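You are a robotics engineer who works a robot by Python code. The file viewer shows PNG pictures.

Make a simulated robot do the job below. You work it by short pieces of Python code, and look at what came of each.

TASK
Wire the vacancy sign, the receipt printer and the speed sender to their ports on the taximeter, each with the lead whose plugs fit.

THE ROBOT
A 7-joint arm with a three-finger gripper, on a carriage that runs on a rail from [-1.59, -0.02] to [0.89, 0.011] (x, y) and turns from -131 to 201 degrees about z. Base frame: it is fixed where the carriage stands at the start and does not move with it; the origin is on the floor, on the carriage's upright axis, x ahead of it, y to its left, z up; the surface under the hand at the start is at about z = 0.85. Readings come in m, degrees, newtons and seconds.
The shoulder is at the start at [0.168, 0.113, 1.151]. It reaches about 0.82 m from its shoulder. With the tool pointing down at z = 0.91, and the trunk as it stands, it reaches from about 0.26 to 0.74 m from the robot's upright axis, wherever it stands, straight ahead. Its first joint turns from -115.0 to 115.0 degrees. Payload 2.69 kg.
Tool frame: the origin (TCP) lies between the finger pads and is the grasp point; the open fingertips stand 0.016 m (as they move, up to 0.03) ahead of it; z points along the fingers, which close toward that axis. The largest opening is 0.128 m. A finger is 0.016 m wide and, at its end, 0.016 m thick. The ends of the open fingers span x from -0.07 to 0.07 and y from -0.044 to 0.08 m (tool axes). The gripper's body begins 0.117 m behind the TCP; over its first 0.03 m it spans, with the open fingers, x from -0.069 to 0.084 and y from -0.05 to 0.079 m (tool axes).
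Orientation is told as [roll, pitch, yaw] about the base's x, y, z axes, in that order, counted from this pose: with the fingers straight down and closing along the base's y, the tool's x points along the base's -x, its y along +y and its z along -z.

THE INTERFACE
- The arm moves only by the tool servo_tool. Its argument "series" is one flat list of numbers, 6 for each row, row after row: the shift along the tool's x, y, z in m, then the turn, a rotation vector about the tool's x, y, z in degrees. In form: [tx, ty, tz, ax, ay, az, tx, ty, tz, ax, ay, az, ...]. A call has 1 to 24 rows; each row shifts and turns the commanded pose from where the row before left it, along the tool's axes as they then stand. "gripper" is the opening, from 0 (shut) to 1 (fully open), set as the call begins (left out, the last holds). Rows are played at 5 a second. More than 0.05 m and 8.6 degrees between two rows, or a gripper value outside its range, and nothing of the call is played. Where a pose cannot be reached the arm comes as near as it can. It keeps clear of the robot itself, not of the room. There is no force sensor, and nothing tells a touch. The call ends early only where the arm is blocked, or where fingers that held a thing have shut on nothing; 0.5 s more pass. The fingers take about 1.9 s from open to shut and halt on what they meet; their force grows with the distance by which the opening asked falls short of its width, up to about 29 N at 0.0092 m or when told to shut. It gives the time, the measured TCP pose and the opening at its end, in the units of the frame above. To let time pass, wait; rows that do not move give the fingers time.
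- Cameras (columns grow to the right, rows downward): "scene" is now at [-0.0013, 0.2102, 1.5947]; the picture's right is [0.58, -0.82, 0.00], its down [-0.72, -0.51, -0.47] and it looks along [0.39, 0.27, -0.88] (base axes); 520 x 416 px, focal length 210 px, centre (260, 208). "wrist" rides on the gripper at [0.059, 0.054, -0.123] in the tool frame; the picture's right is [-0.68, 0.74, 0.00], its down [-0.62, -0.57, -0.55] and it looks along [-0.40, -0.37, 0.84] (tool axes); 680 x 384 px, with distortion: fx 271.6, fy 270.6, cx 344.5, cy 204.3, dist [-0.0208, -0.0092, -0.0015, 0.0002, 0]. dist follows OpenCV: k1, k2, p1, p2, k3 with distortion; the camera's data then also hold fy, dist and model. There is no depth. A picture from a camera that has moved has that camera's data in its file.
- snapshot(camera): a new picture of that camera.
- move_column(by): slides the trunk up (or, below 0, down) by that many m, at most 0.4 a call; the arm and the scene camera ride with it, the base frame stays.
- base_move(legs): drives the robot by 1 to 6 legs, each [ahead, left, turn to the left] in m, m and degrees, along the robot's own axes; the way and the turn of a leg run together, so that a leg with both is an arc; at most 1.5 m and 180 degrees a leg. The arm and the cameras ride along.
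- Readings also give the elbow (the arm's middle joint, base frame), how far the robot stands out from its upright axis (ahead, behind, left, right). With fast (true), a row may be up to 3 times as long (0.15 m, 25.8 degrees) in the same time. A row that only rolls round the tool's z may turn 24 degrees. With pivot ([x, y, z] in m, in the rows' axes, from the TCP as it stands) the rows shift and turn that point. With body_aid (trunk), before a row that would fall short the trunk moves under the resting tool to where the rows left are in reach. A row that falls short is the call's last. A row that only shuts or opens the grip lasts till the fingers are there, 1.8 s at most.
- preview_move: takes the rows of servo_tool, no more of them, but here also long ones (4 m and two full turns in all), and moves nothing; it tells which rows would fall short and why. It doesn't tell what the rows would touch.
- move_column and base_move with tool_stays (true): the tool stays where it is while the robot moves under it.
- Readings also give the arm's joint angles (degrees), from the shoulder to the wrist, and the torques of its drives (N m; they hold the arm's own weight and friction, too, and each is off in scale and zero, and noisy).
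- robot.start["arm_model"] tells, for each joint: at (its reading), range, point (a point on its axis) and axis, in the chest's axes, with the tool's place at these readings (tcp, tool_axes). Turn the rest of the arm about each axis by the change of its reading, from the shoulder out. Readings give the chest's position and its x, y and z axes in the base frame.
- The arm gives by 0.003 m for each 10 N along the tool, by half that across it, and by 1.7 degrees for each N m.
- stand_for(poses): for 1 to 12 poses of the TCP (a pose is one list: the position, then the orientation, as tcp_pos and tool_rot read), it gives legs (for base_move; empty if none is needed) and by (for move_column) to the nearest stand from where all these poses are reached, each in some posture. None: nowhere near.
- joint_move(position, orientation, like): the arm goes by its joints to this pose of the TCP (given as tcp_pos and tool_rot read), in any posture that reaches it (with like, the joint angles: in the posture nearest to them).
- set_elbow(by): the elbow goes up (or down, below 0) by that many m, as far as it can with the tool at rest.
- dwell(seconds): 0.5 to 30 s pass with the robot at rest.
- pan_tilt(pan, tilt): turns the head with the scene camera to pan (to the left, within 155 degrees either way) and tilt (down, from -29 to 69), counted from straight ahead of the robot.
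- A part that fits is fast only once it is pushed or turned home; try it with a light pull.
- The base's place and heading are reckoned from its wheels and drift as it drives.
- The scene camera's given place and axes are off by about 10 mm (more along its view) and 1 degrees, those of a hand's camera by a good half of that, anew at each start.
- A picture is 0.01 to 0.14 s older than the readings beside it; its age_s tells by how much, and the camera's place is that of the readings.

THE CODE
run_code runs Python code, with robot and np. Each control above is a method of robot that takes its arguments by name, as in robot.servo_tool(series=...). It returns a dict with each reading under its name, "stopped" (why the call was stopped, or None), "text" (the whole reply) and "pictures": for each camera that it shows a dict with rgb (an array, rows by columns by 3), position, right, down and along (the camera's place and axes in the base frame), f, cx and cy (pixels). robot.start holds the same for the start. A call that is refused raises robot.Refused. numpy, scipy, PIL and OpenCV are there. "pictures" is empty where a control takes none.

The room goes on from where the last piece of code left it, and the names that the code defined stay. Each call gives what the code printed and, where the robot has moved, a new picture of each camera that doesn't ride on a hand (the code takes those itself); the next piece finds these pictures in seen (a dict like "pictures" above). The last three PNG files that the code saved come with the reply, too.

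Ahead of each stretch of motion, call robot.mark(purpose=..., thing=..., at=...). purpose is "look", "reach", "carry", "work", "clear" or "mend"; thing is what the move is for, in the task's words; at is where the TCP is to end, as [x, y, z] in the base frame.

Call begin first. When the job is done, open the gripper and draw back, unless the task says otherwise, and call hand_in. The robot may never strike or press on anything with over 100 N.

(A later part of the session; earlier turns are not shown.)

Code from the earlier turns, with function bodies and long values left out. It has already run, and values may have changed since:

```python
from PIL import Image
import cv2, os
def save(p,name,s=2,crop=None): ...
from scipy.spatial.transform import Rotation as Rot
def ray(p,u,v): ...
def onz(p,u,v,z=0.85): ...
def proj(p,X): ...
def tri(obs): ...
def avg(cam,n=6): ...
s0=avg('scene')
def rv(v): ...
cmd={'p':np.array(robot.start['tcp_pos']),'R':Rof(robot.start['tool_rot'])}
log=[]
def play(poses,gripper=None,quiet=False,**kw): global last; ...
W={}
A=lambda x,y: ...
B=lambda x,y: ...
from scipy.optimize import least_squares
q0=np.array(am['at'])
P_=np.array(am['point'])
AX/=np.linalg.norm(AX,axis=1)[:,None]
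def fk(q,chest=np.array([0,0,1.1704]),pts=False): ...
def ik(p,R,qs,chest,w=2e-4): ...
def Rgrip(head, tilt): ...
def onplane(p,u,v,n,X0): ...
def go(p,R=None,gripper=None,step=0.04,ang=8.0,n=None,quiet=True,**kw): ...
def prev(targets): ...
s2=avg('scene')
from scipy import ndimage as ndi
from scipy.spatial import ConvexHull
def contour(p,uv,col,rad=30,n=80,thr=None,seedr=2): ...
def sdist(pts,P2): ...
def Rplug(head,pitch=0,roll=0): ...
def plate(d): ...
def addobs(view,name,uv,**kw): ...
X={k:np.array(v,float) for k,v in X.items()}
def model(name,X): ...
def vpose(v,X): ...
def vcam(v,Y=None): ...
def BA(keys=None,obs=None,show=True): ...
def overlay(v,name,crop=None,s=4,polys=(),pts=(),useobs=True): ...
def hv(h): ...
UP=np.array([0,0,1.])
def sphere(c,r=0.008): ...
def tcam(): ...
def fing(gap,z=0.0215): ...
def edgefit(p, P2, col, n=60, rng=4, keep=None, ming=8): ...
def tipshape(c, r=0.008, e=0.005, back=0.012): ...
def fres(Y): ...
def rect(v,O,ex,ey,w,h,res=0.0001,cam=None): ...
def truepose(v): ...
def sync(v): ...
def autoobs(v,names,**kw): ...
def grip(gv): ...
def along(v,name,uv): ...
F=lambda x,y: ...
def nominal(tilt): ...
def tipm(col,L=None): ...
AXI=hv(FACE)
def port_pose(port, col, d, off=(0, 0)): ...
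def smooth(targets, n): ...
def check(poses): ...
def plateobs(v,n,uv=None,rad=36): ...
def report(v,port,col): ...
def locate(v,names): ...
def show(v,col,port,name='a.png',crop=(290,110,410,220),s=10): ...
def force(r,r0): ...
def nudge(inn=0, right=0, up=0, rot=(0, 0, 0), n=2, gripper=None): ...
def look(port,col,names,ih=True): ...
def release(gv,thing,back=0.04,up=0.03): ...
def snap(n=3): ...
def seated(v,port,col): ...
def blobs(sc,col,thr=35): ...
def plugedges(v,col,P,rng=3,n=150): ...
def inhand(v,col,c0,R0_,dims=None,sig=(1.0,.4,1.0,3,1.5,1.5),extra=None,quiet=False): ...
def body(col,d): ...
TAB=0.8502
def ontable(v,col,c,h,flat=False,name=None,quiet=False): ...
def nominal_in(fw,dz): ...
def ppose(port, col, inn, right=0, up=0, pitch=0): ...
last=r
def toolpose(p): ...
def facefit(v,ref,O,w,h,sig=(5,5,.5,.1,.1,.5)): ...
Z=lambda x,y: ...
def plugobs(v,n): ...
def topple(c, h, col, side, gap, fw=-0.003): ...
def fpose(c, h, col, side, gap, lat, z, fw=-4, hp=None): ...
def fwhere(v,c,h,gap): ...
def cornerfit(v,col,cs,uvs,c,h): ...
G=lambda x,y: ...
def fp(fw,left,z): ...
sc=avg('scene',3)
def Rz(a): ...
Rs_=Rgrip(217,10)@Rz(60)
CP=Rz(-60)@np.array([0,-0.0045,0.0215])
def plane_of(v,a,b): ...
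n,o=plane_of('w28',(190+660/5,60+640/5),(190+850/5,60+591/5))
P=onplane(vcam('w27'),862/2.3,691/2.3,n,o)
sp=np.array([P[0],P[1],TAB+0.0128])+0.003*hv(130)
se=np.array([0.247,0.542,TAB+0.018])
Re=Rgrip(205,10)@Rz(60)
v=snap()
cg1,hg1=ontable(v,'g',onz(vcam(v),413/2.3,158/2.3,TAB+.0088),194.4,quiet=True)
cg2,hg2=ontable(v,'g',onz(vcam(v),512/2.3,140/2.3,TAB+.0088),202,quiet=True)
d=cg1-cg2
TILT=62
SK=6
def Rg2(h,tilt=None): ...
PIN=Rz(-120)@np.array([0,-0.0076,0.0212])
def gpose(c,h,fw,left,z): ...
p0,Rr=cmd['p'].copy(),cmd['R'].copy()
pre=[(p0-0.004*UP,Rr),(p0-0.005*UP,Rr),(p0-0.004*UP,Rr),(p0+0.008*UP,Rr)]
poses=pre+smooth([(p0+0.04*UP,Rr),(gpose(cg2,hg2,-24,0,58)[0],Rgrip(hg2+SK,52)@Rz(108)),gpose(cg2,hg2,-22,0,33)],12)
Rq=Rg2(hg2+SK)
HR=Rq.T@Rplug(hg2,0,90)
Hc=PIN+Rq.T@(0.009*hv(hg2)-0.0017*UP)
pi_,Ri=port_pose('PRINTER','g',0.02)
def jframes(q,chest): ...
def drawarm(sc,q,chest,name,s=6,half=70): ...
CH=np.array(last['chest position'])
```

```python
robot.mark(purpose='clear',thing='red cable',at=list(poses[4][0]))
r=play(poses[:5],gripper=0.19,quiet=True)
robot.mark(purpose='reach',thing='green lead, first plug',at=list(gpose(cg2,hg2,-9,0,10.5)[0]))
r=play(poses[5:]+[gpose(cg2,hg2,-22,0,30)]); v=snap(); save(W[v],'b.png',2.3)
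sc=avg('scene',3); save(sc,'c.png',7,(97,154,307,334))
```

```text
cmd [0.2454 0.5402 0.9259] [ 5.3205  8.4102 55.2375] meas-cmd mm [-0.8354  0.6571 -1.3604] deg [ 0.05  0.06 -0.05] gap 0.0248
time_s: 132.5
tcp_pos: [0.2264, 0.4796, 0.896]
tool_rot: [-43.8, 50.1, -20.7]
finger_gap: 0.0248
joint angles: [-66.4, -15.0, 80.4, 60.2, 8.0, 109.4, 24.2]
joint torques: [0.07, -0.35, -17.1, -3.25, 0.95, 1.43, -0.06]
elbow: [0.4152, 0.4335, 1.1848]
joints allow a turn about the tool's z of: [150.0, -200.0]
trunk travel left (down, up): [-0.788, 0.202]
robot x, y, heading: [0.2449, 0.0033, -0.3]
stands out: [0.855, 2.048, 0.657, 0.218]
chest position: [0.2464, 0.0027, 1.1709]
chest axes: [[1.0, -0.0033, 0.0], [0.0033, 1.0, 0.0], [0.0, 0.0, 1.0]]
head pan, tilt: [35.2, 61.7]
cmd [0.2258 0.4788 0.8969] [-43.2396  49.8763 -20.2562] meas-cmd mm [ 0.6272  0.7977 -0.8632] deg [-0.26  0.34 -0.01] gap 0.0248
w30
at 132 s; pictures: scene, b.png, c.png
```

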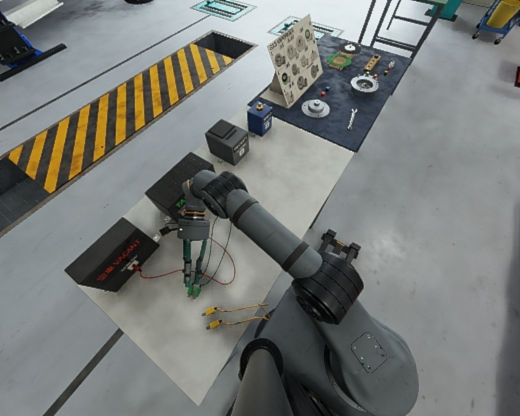

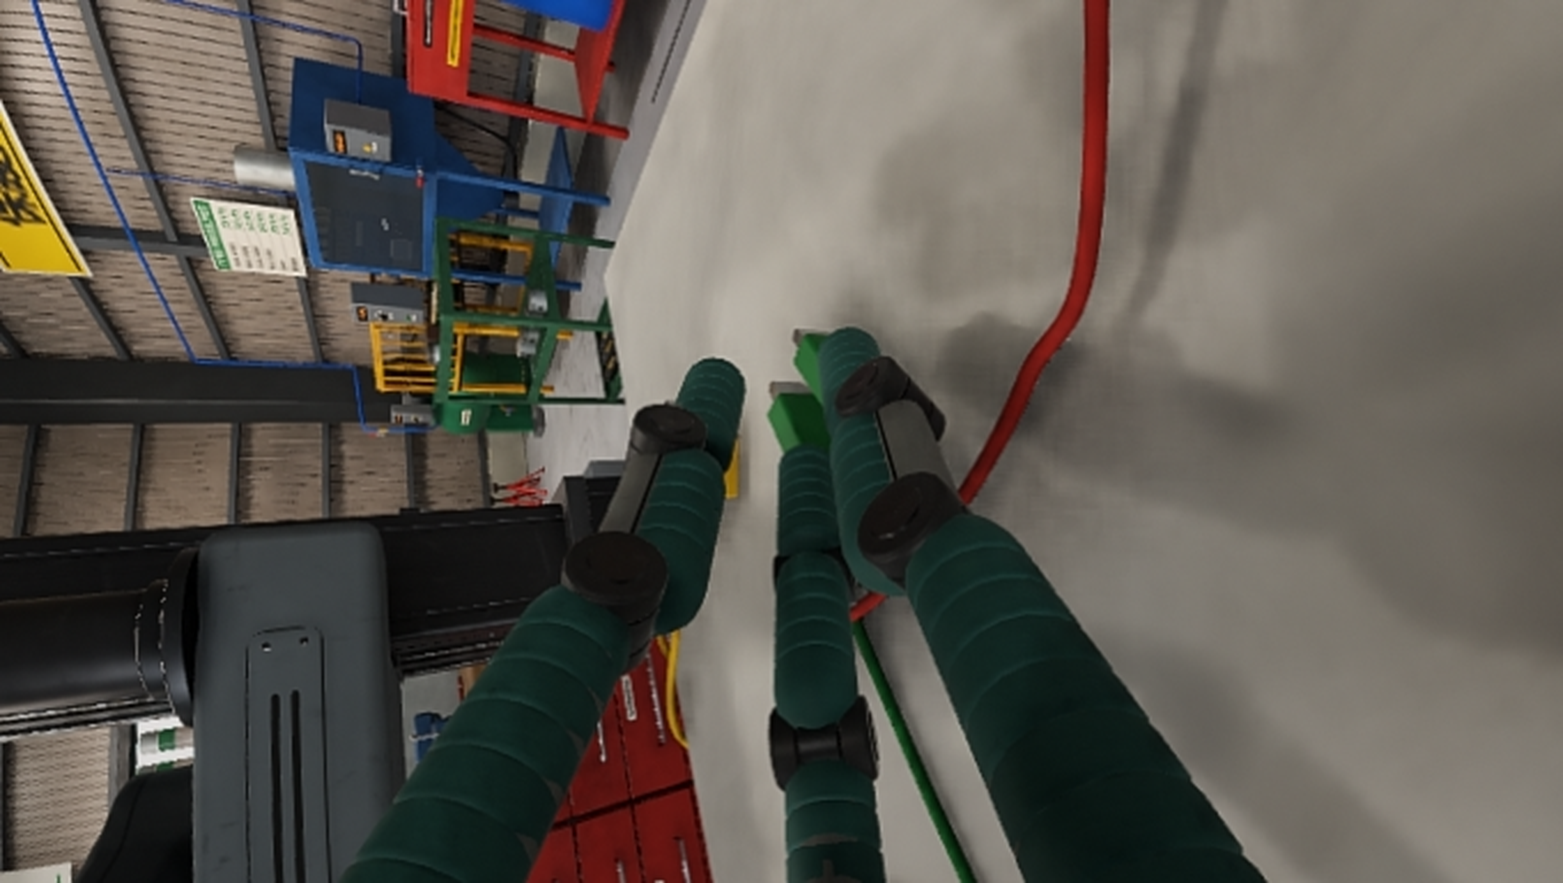

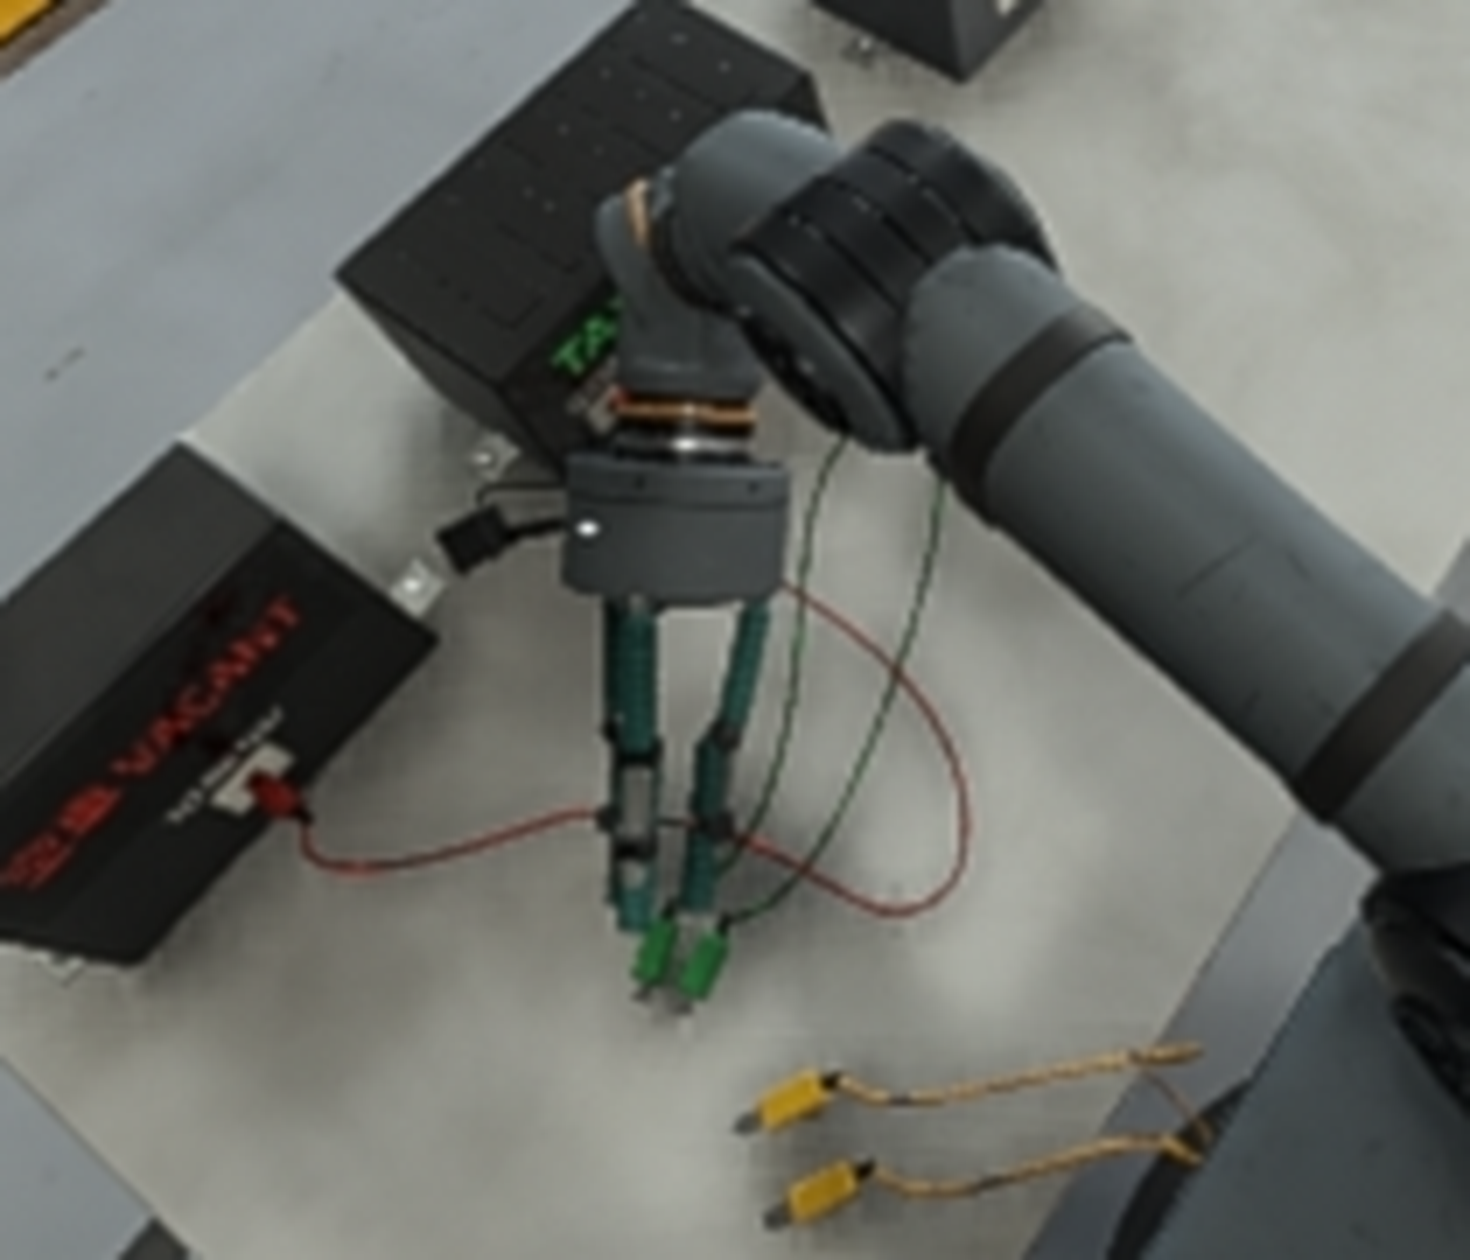

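```python
def halfsync(v,k=0.5):
    t,R=truepose(v); cmd['p']=cmd['p']+(t-cmd['p'])*k; cmd['R']=cmd['R']@Rot.from_rotvec(Rot.from_matrix(cmd['R'].T@R).as_rotvec()*k).as_matrix()
def pinwhere(v,c,h):
    t,R=truepose(v); d=t+R@PIN-c; print('pinch fw %.1f left %.1f z %.1f, hand heading %.1f'%(d@hv(h)*1e3,d@hv(h+90)*1e3,(d[2]+c[2]-TAB)*1e3,np.degrees(np.arctan2(R[1,2],R[0,2]))%360))
halfsync(v); rfree=last
r=play([gpose(cg2,hg2,*a) for a in[(-24,-1.8,22),(-23,-1.8,17),(-15,-1.8,16.5),(-7.5,-1.3,16.5),(-8.5,-0.7,13.5)]],quiet=True)
v=snap(); force(last,rfree); pinwhere(v,cg2,hg2)
overlay(v,'b.png',(280,100,430,230),9,polys=[proj(vcam(v),cg2+body('g',X['dg'])@Rplug(hg2).T),proj(vcam(v),cg1+body('g',X['dg'])@Rplug(hg1).T)],useobs=False)
sc=avg('scene',3); save(sc,'c.png',14,(160,245,250,325))
```

```text
cmd [0.2132 0.4738 0.8804] [-43.2396  49.8763 -20.2562] meas-cmd mm [1.9909 1.087  0.4368] deg [ 0.06 -0.1  -0.05] gap 0.0248
w31
force by hand: right 0.9 up 0.9 in -0.8 [-0.32  0.64  0.4  -0.09 -0.24  0.18 -0.03]
pinch fw -10.5 left -1.8 z 13.9, hand heading 210.5
at 134 s; pictures: scene, b.png, c.png
```

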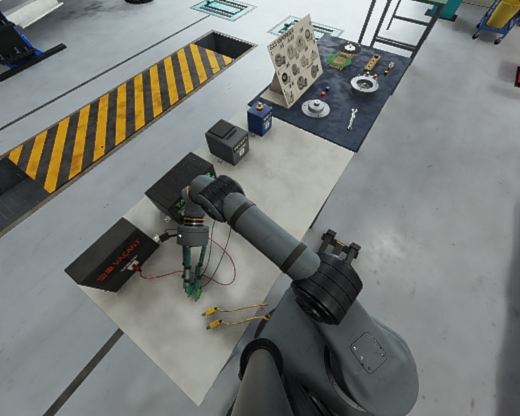

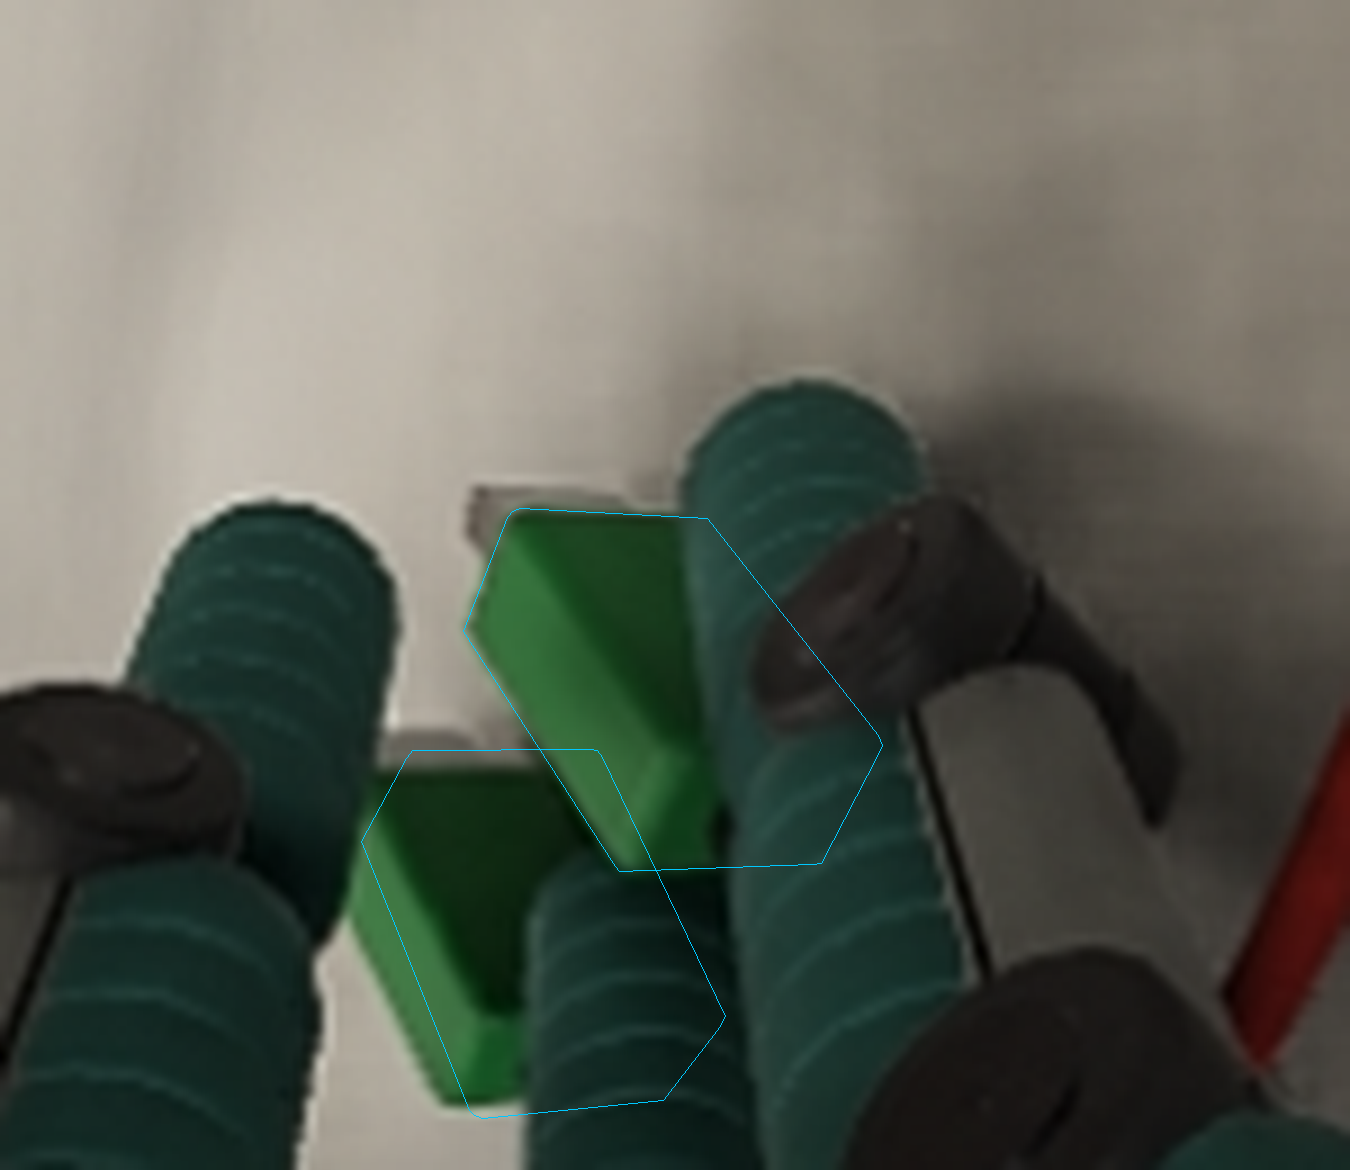

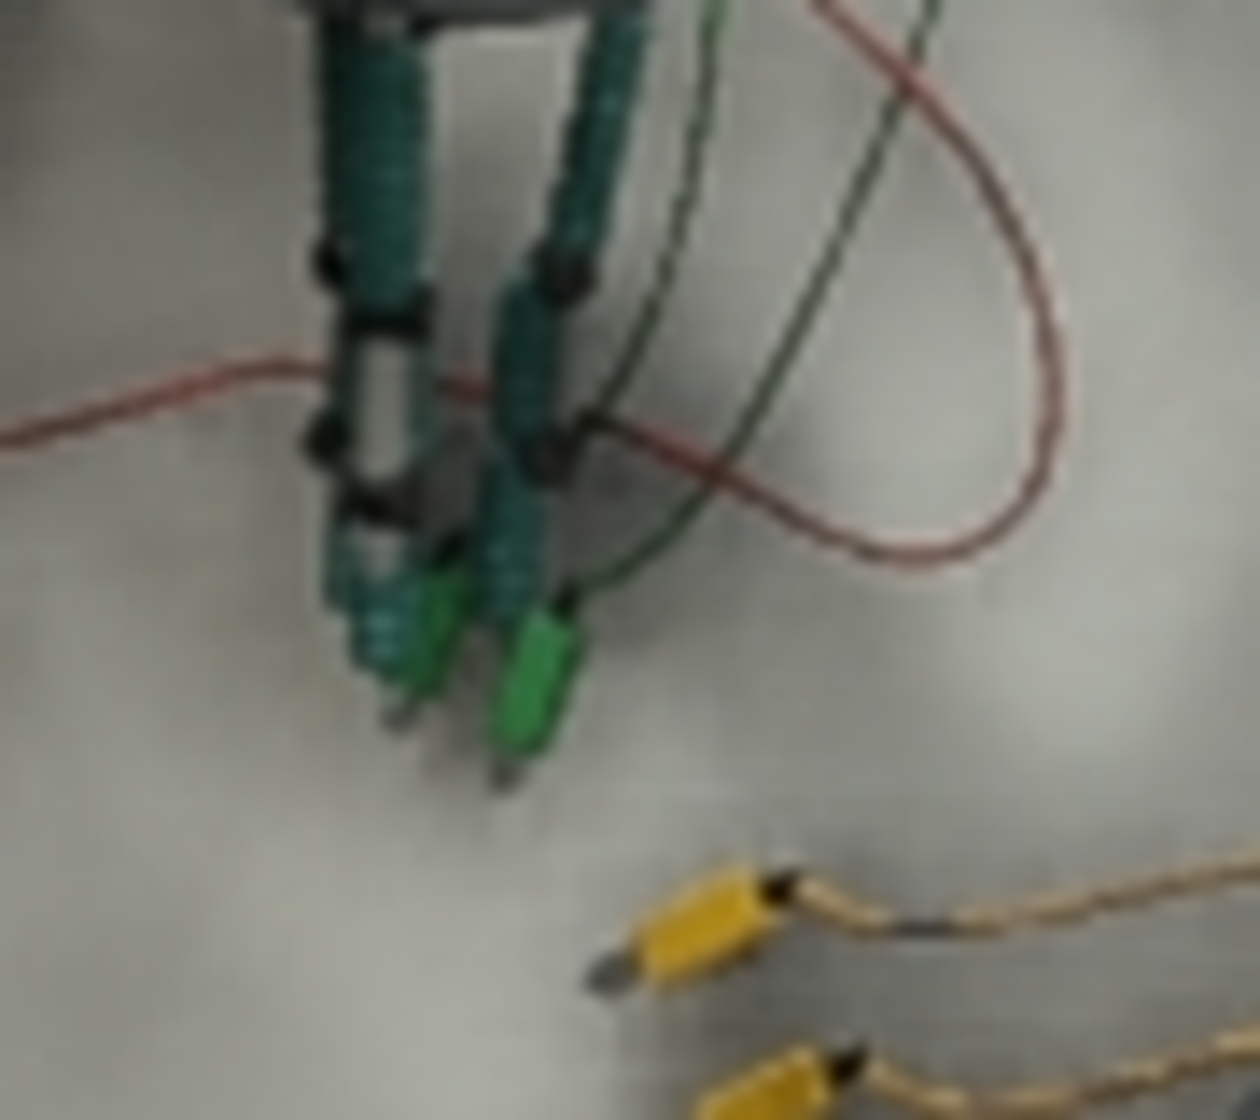

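```python
sync(v)
r=go(*gpose(cg2,hg2,-8.7,0,10.5),gripper=0.0185/0.128,n=2); r=grip(0); v=snap(); force(last,rfree); pinwhere(v,cg2,hg2)
def held(v,col,c,h,sig=(1.5,1.5,1.0,4,3,5)):
    global Hc,HR
    t,R=truepose(v); Hc,HR,pts,poly=inhand(v,col,R.T@(c-t),R.T@Rplug(h),sig=sig); describe()
    overlay(v,'a.png',(290,115,410,220),10,polys=[poly],pts=[pts],useobs=False)
def describe():
    N=Rg2(0).T; print('plug centre from pinch (fw,left,up)',(N.T@(Hc-PIN)*1e3).round(1),'heading,nose-down,roll',Rot.from_matrix(N.T@HR).as_euler('ZYX',degrees=True).round(1))
held(v,'g',cg2,hg2)
```

```text
cmd [0.2137 0.4733 0.8774] [-43.2396  49.8763 -20.2562] meas-cmd mm [-0.7826 -0.96    1.5368] deg [ 0.09 -0.01  0.35] gap 0.0186
cmd [0.2137 0.4733 0.8774] [-43.2396  49.8763 -20.2562] meas-cmd mm [ 0.5174 -0.66    0.5368] deg [0.19 0.06 0.37] gap 0.0159
w32
force by hand: right 0.4 up 0.5 in -0.6 [-0.35  0.27 -0.22  0.15 -0.15  0.09  0.  ]
pinch fw -8.5 left 0.4 z 11.1, hand heading 210.9
fit d [ 0.5   1.08  0.71 -0.35 -0.48  3.05] +- [0.98 0.7  0.64 2.43 2.47 2.19] 40 res 0.13
plug centre from pinch (fw,left,up) [ 9.1 -0.3 -1.4] heading,nose-down,roll [-3.3 -0.6 -0.3]
at 135 s; pictures: scene, a.png
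```

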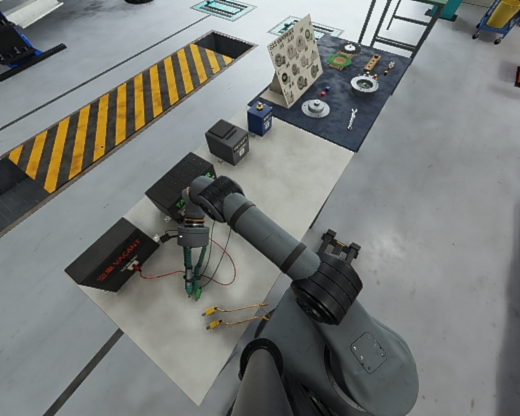

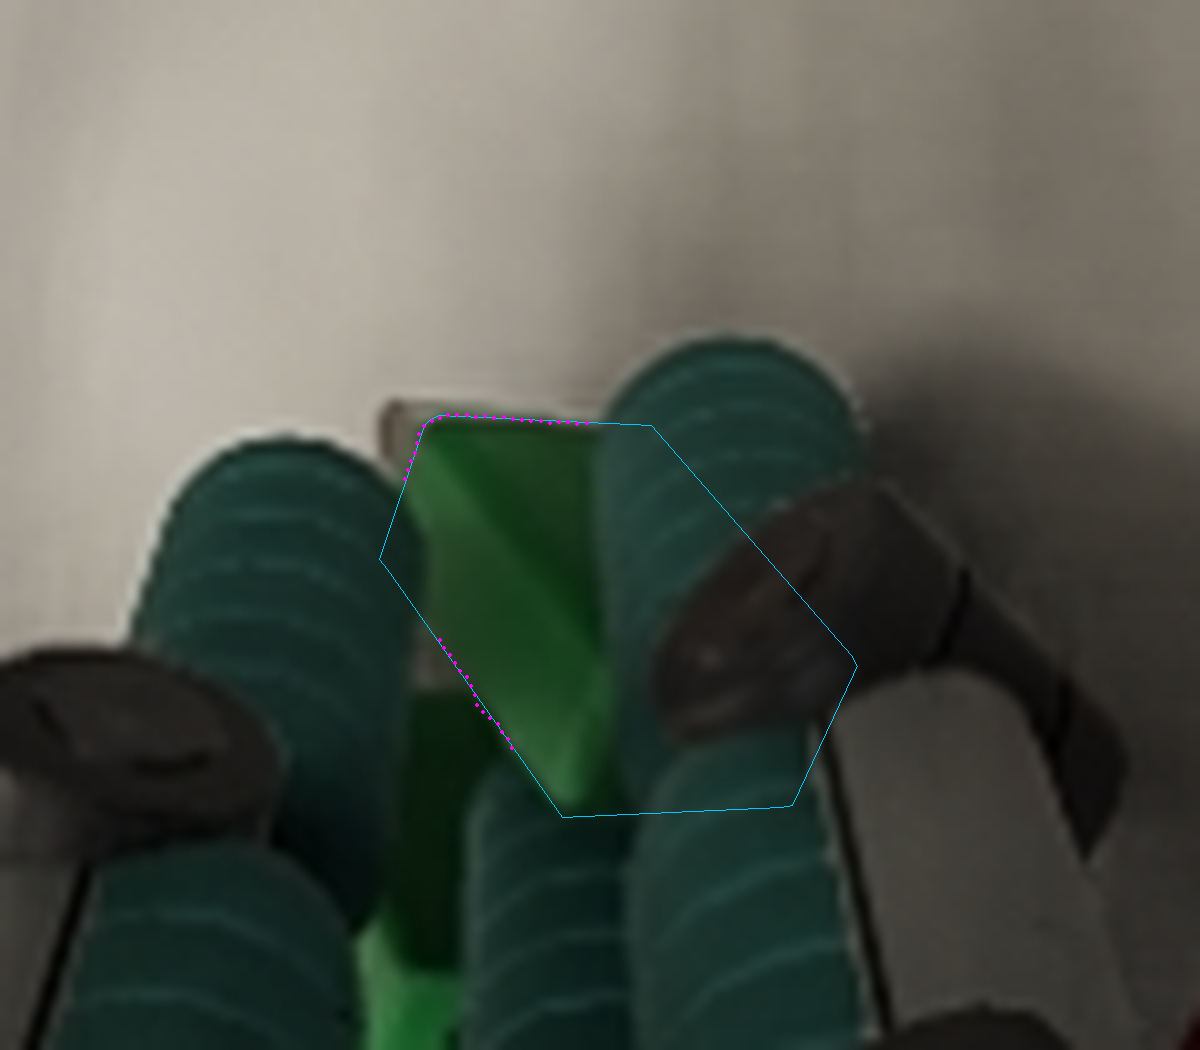

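```python
halfsync(v)
robot.mark(purpose='carry',thing='green lead, first plug, to the PRINTER port of the taximeter',at=[0.52,0.60,0.896])
poses=smooth([(cmd['p']+0.04*UP,cmd['R']),([0.25,0.475,0.98],Rg2(185,64)@Rz(-12)),([0.38,0.50,1.0],Rg2(125,72)@Rz(-50))],16); print(len(poses))
if check(poses):
    r=play(poses); v=snap(); save(W[v],'b.png',2); save(W[v],'a.png',10,(290,115,410,220))
    sc=avg('scene',3); save(sc,'c.png',7,(107,154,317,334))
```

```text
16
every row is in reach
time_s: 139.2
tcp_pos: [0.3796, 0.4982, 0.9991]
tool_rot: [45.7, 63.5, -6.0]
finger_gap: 0.0159
joint angles: [-36.5, -25.3, 52.6, 145.8, 91.0, 96.8, -65.6]
joint torques: [-0.25, 0.64, -12.1, 0.09, -0.41, 1.08, -0.02]
elbow: [0.5498, 0.3166, 1.3154]
joints allow a turn about the tool's z of: [240.0, -170.0]
trunk travel left (down, up): [-0.788, 0.202]
robot x, y, heading: [0.2449, 0.0033, -0.3]
stands out: [0.855, 2.048, 0.532, 0.218]
chest position: [0.2462, 0.0048, 1.1711]
chest axes: [[1.0, -0.0032, 0.0003], [0.0032, 1.0, -0.0006], [-0.0003, 0.0006, 1.0]]
head pan, tilt: [35.2, 61.7]
cmd [0.38 0.5  1.  ] [46.4688 63.342  -5.3318] meas-cmd mm [-0.4 -1.8 -0.9] deg [-0.33  0.19  0.02] gap 0.0159
w33
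at 139 s; pictures: scene, b.png, a.png, c.png
```

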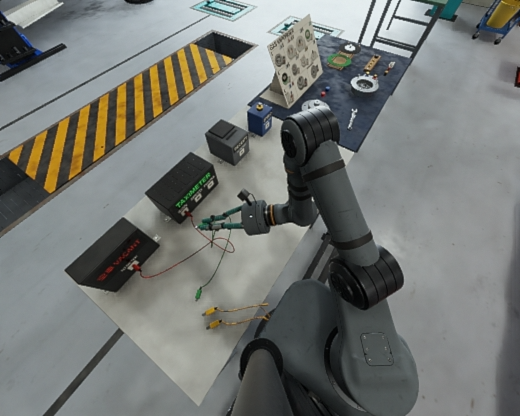

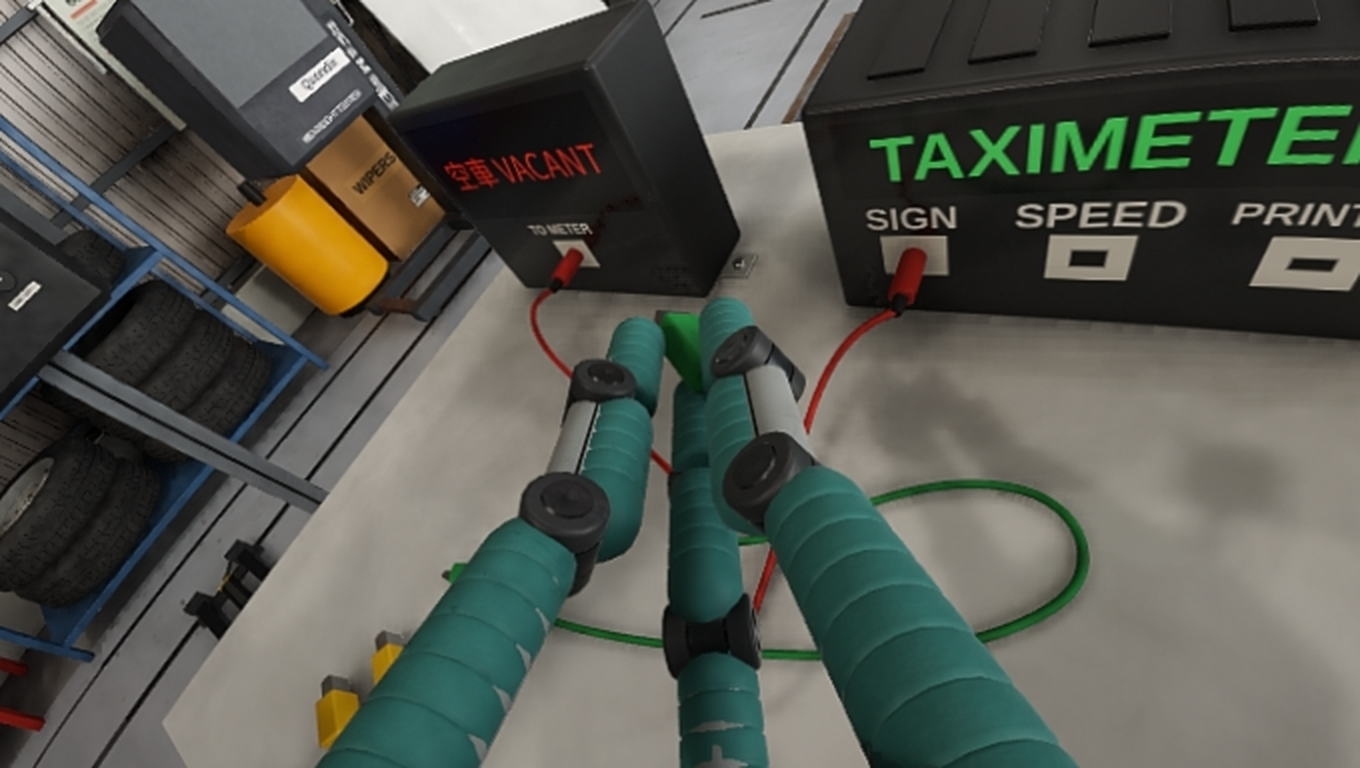

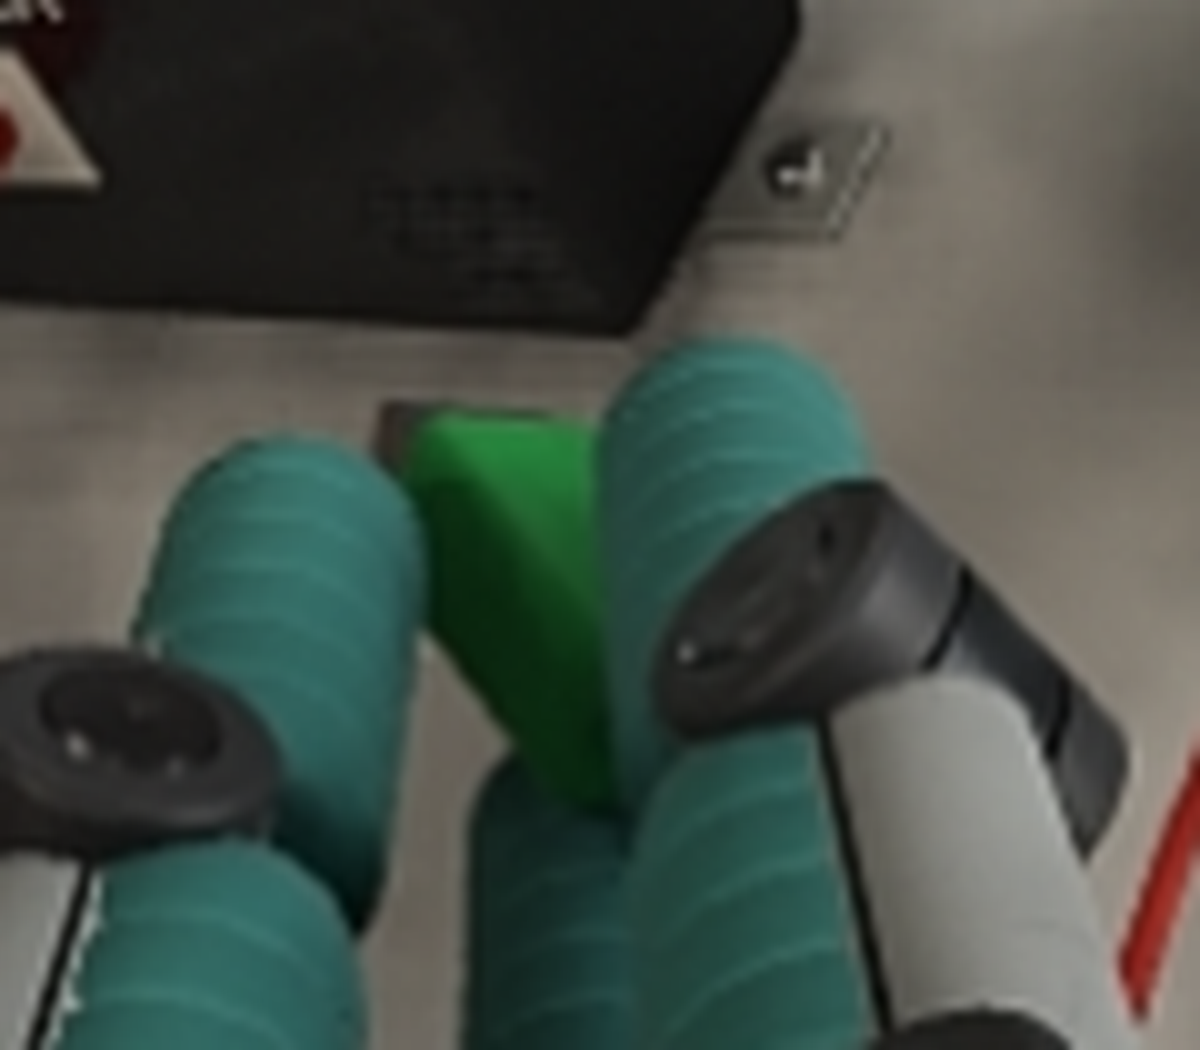

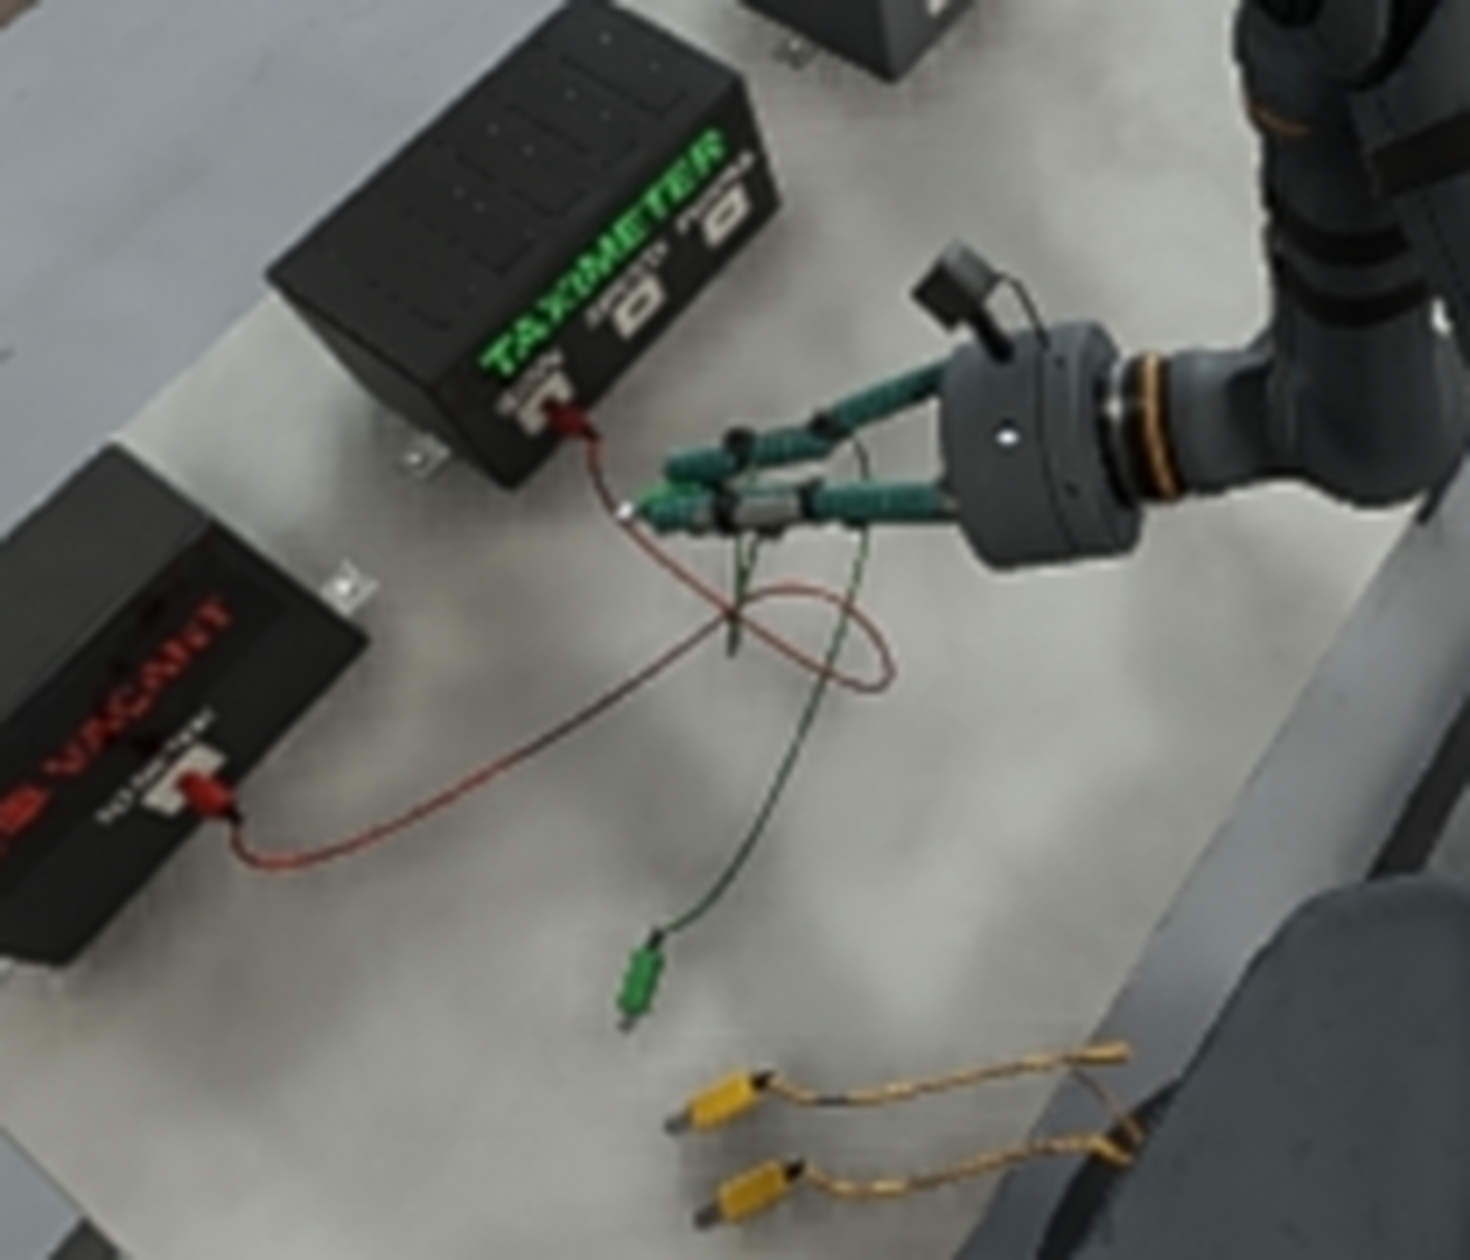

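```python
def tipm(col,t=None):
    L0=X['d'+col][0]/2; Lt,w,hh,ch=TIP[col] if t is None else t
    return np.array([[x,sy*(w/2-e),sz*(hh/2-e)] for x,e in[(L0,0),(Lt-1.5,0),(Lt,ch)] for sy in(-1,1) for sz in(-1,1)])*1e-3
TIP={'g':[23.3,4.5,12,0.9],'y':[29,8,11.7,0.9]}
t31,R31=truepose('w31')
ims=[]
for vv,c_,h_,col in[('w24',np.array([.2118,.418,.859]),206.7,'g'),('w27',np.array([.2012,.4376,.859]),194.4,'g'),('w29',cg2,hg2,'g'),('w31',cg2,hg2,'g'),('w27',X['y1'][:3]*1e-3,151,'y'),('w25',X['y2'][:3]*1e-3,151,'y')]:
    c_,h_=ontable(vv,col,c_,h_,quiet=True); u=proj(vcam(vv),c_+0.016*hv(h_))[0].astype(int); u[1]=max(u[1],22)
    overlay(vv,'t.png',(u[0]-22,u[1]-22,u[0]+22,u[1]+22),11,polys=[proj(vcam(vv),c_+m@Rplug(h_).T) for m in(body(col,X['d'+col]),tipm(col))],useobs=False); ims.append(np.array(Image.open('t.png')))
os.remove('t.png')
def nearmask(gap):
    m=np.zeros((384,680),np.uint8)
    for i in(0,2):
        P=proj(tcam(),tipshape(fing(gap,0.0215)[i],0.0079,0.004,0.04)); cv2.fillConvexPoly(m,P[ConvexHull(P).vertices].astype(np.int32),1)
    return ndi.binary_dilation(m,iterations=3)
def inhand2(vs,col,c0,R0_,sig=(1.0,.5,0.7,2,2,5),tip=True,name='a.png',quiet=False):
    # c0,R0_: the plug as it stood on edge (x along, z the wide way), in the tool frame
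    tc=tcam(); Bd=body(col,X['d'+col]); Tm=tipm(col); x=np.zeros(6)
    def pose(x): return c0+R0_@x[:3]*1e-3,R0_@rv(x[3:])
    for it in range(4):
        c,R=pose(x); PB=proj(tc,c+Bd@R.T); PT=proj(tc,c+Tm@R.T); pb=[];pt=[]
        for v in vs:
            m=nearmask(W[v]['gap']); ok=lambda a:not m[int(a[1]),int(a[0])]
            pb.append(edgefit(W[v],PB,col,n=160,rng=3 if it<2 else 2,keep=lambda a,n:ok(a),ming=3))
            if tip:
                kp=lambda a,n:ok(a) and sdist(a[None],PB)[0]>1.2
                e=[edgefit(W[v],PT,k,n=120,rng=1.6,keep=kp,ming=9) for k in 'kw']; pt.append(max(e,key=len))
        pb=np.vstack(pb); pt=np.vstack(pt) if tip else np.zeros((0,2))
        def f(x):
            c,R=pose(x); d=np.r_[sdist(pb,proj(tc,c+Bd@R.T)),sdist(pt,proj(tc,c+Tm@R.T))*.7]; return np.r_[d/(1+(d/.5)**2)**.25/0.7/np.sqrt(len(vs)),x/np.array(sig)]
        s=least_squares(f,x); x=s.x
    c,R=pose(x); N=Rg2(0).T
    print('fit d',x.round(2),'+-',np.sqrt(np.diag(np.linalg.inv(s.jac.T@s.jac))).round(2),len(pb),len(pt),'| from pinch',(N.T@(c-PIN)*1e3).round(1),'skew,nose-down,roll',Rot.from_matrix(N.T@R).as_euler('ZYX',degrees=True).round(1))
    overlay(vs[-1],name,(305,135,385,210),14,polys=[proj(tc,c+Bd@R.T),proj(tc,c+Tm@R.T)],pts=[pb,pt],useobs=False)
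    return c,R
Image.fromarray(np.vstack([np.hstack(ims[:3]),np.hstack(ims[3:])])).save('b.png')
N=Rg2(0).T
Ec,ER=inhand2(['w32','w33'],'g',PIN+N@np.array([8.8,-0.3,-1.7])*1e-3,N@Rplug(-3))
locate('w33',['Sgn','SIGN','SPEED','PRINTER']); _=seated('w33','SIGN','r'); _=seated('w33','Sgn','r')
```

```text
plug at [211.8 418.  859.1] heading 206.7
plug at [201.2 437.6 859.1] heading 194.4
plug at [192.7 461.9 859.2] heading 204.6
plug at [192.6 461.9 859. ] heading 204.4
plug at [162.2 330.2 859.1] heading 150.7
plug at [181.6 365.6 859.3] heading 150.5
fit d [ 0.72 -0.09  0.52  0.89  0.79  2.91] +- [0.54 0.34 0.36 1.3  0.73 0.58] 98 77 | from pinch [ 9.5 -0.4 -1.2] skew,nose-down,roll [-0.1  0.8  0.9]
v [-0.28 -0.72  0.2  -0.04  0.02  0.14] [('Sgn', 50, 0.11), ('SIGN', 56, 0.11), ('SPEED', 70, 0.14), ('PRINTER', 54, 0.11)]
fit d [-0.18 -0.39 -0.12  0.06 -0.69  0.4 ] +- [0.38 0.11 0.19 1.   0.93 0.61] 133 res 0.29
SIGN gap between body and plate 1.2 mm, right 0.4 up -0.1
fit d [ 1.25 -0.21 -0.36 -0.01 -0.43  0.97] +- [0.4  0.18 0.15 1.   0.85 0.93] 150 res 0.33
Sgn gap between body and plate -0.2 mm, right 0.2 up -0.4
at 139 s; pictures: b.png, a.png
```

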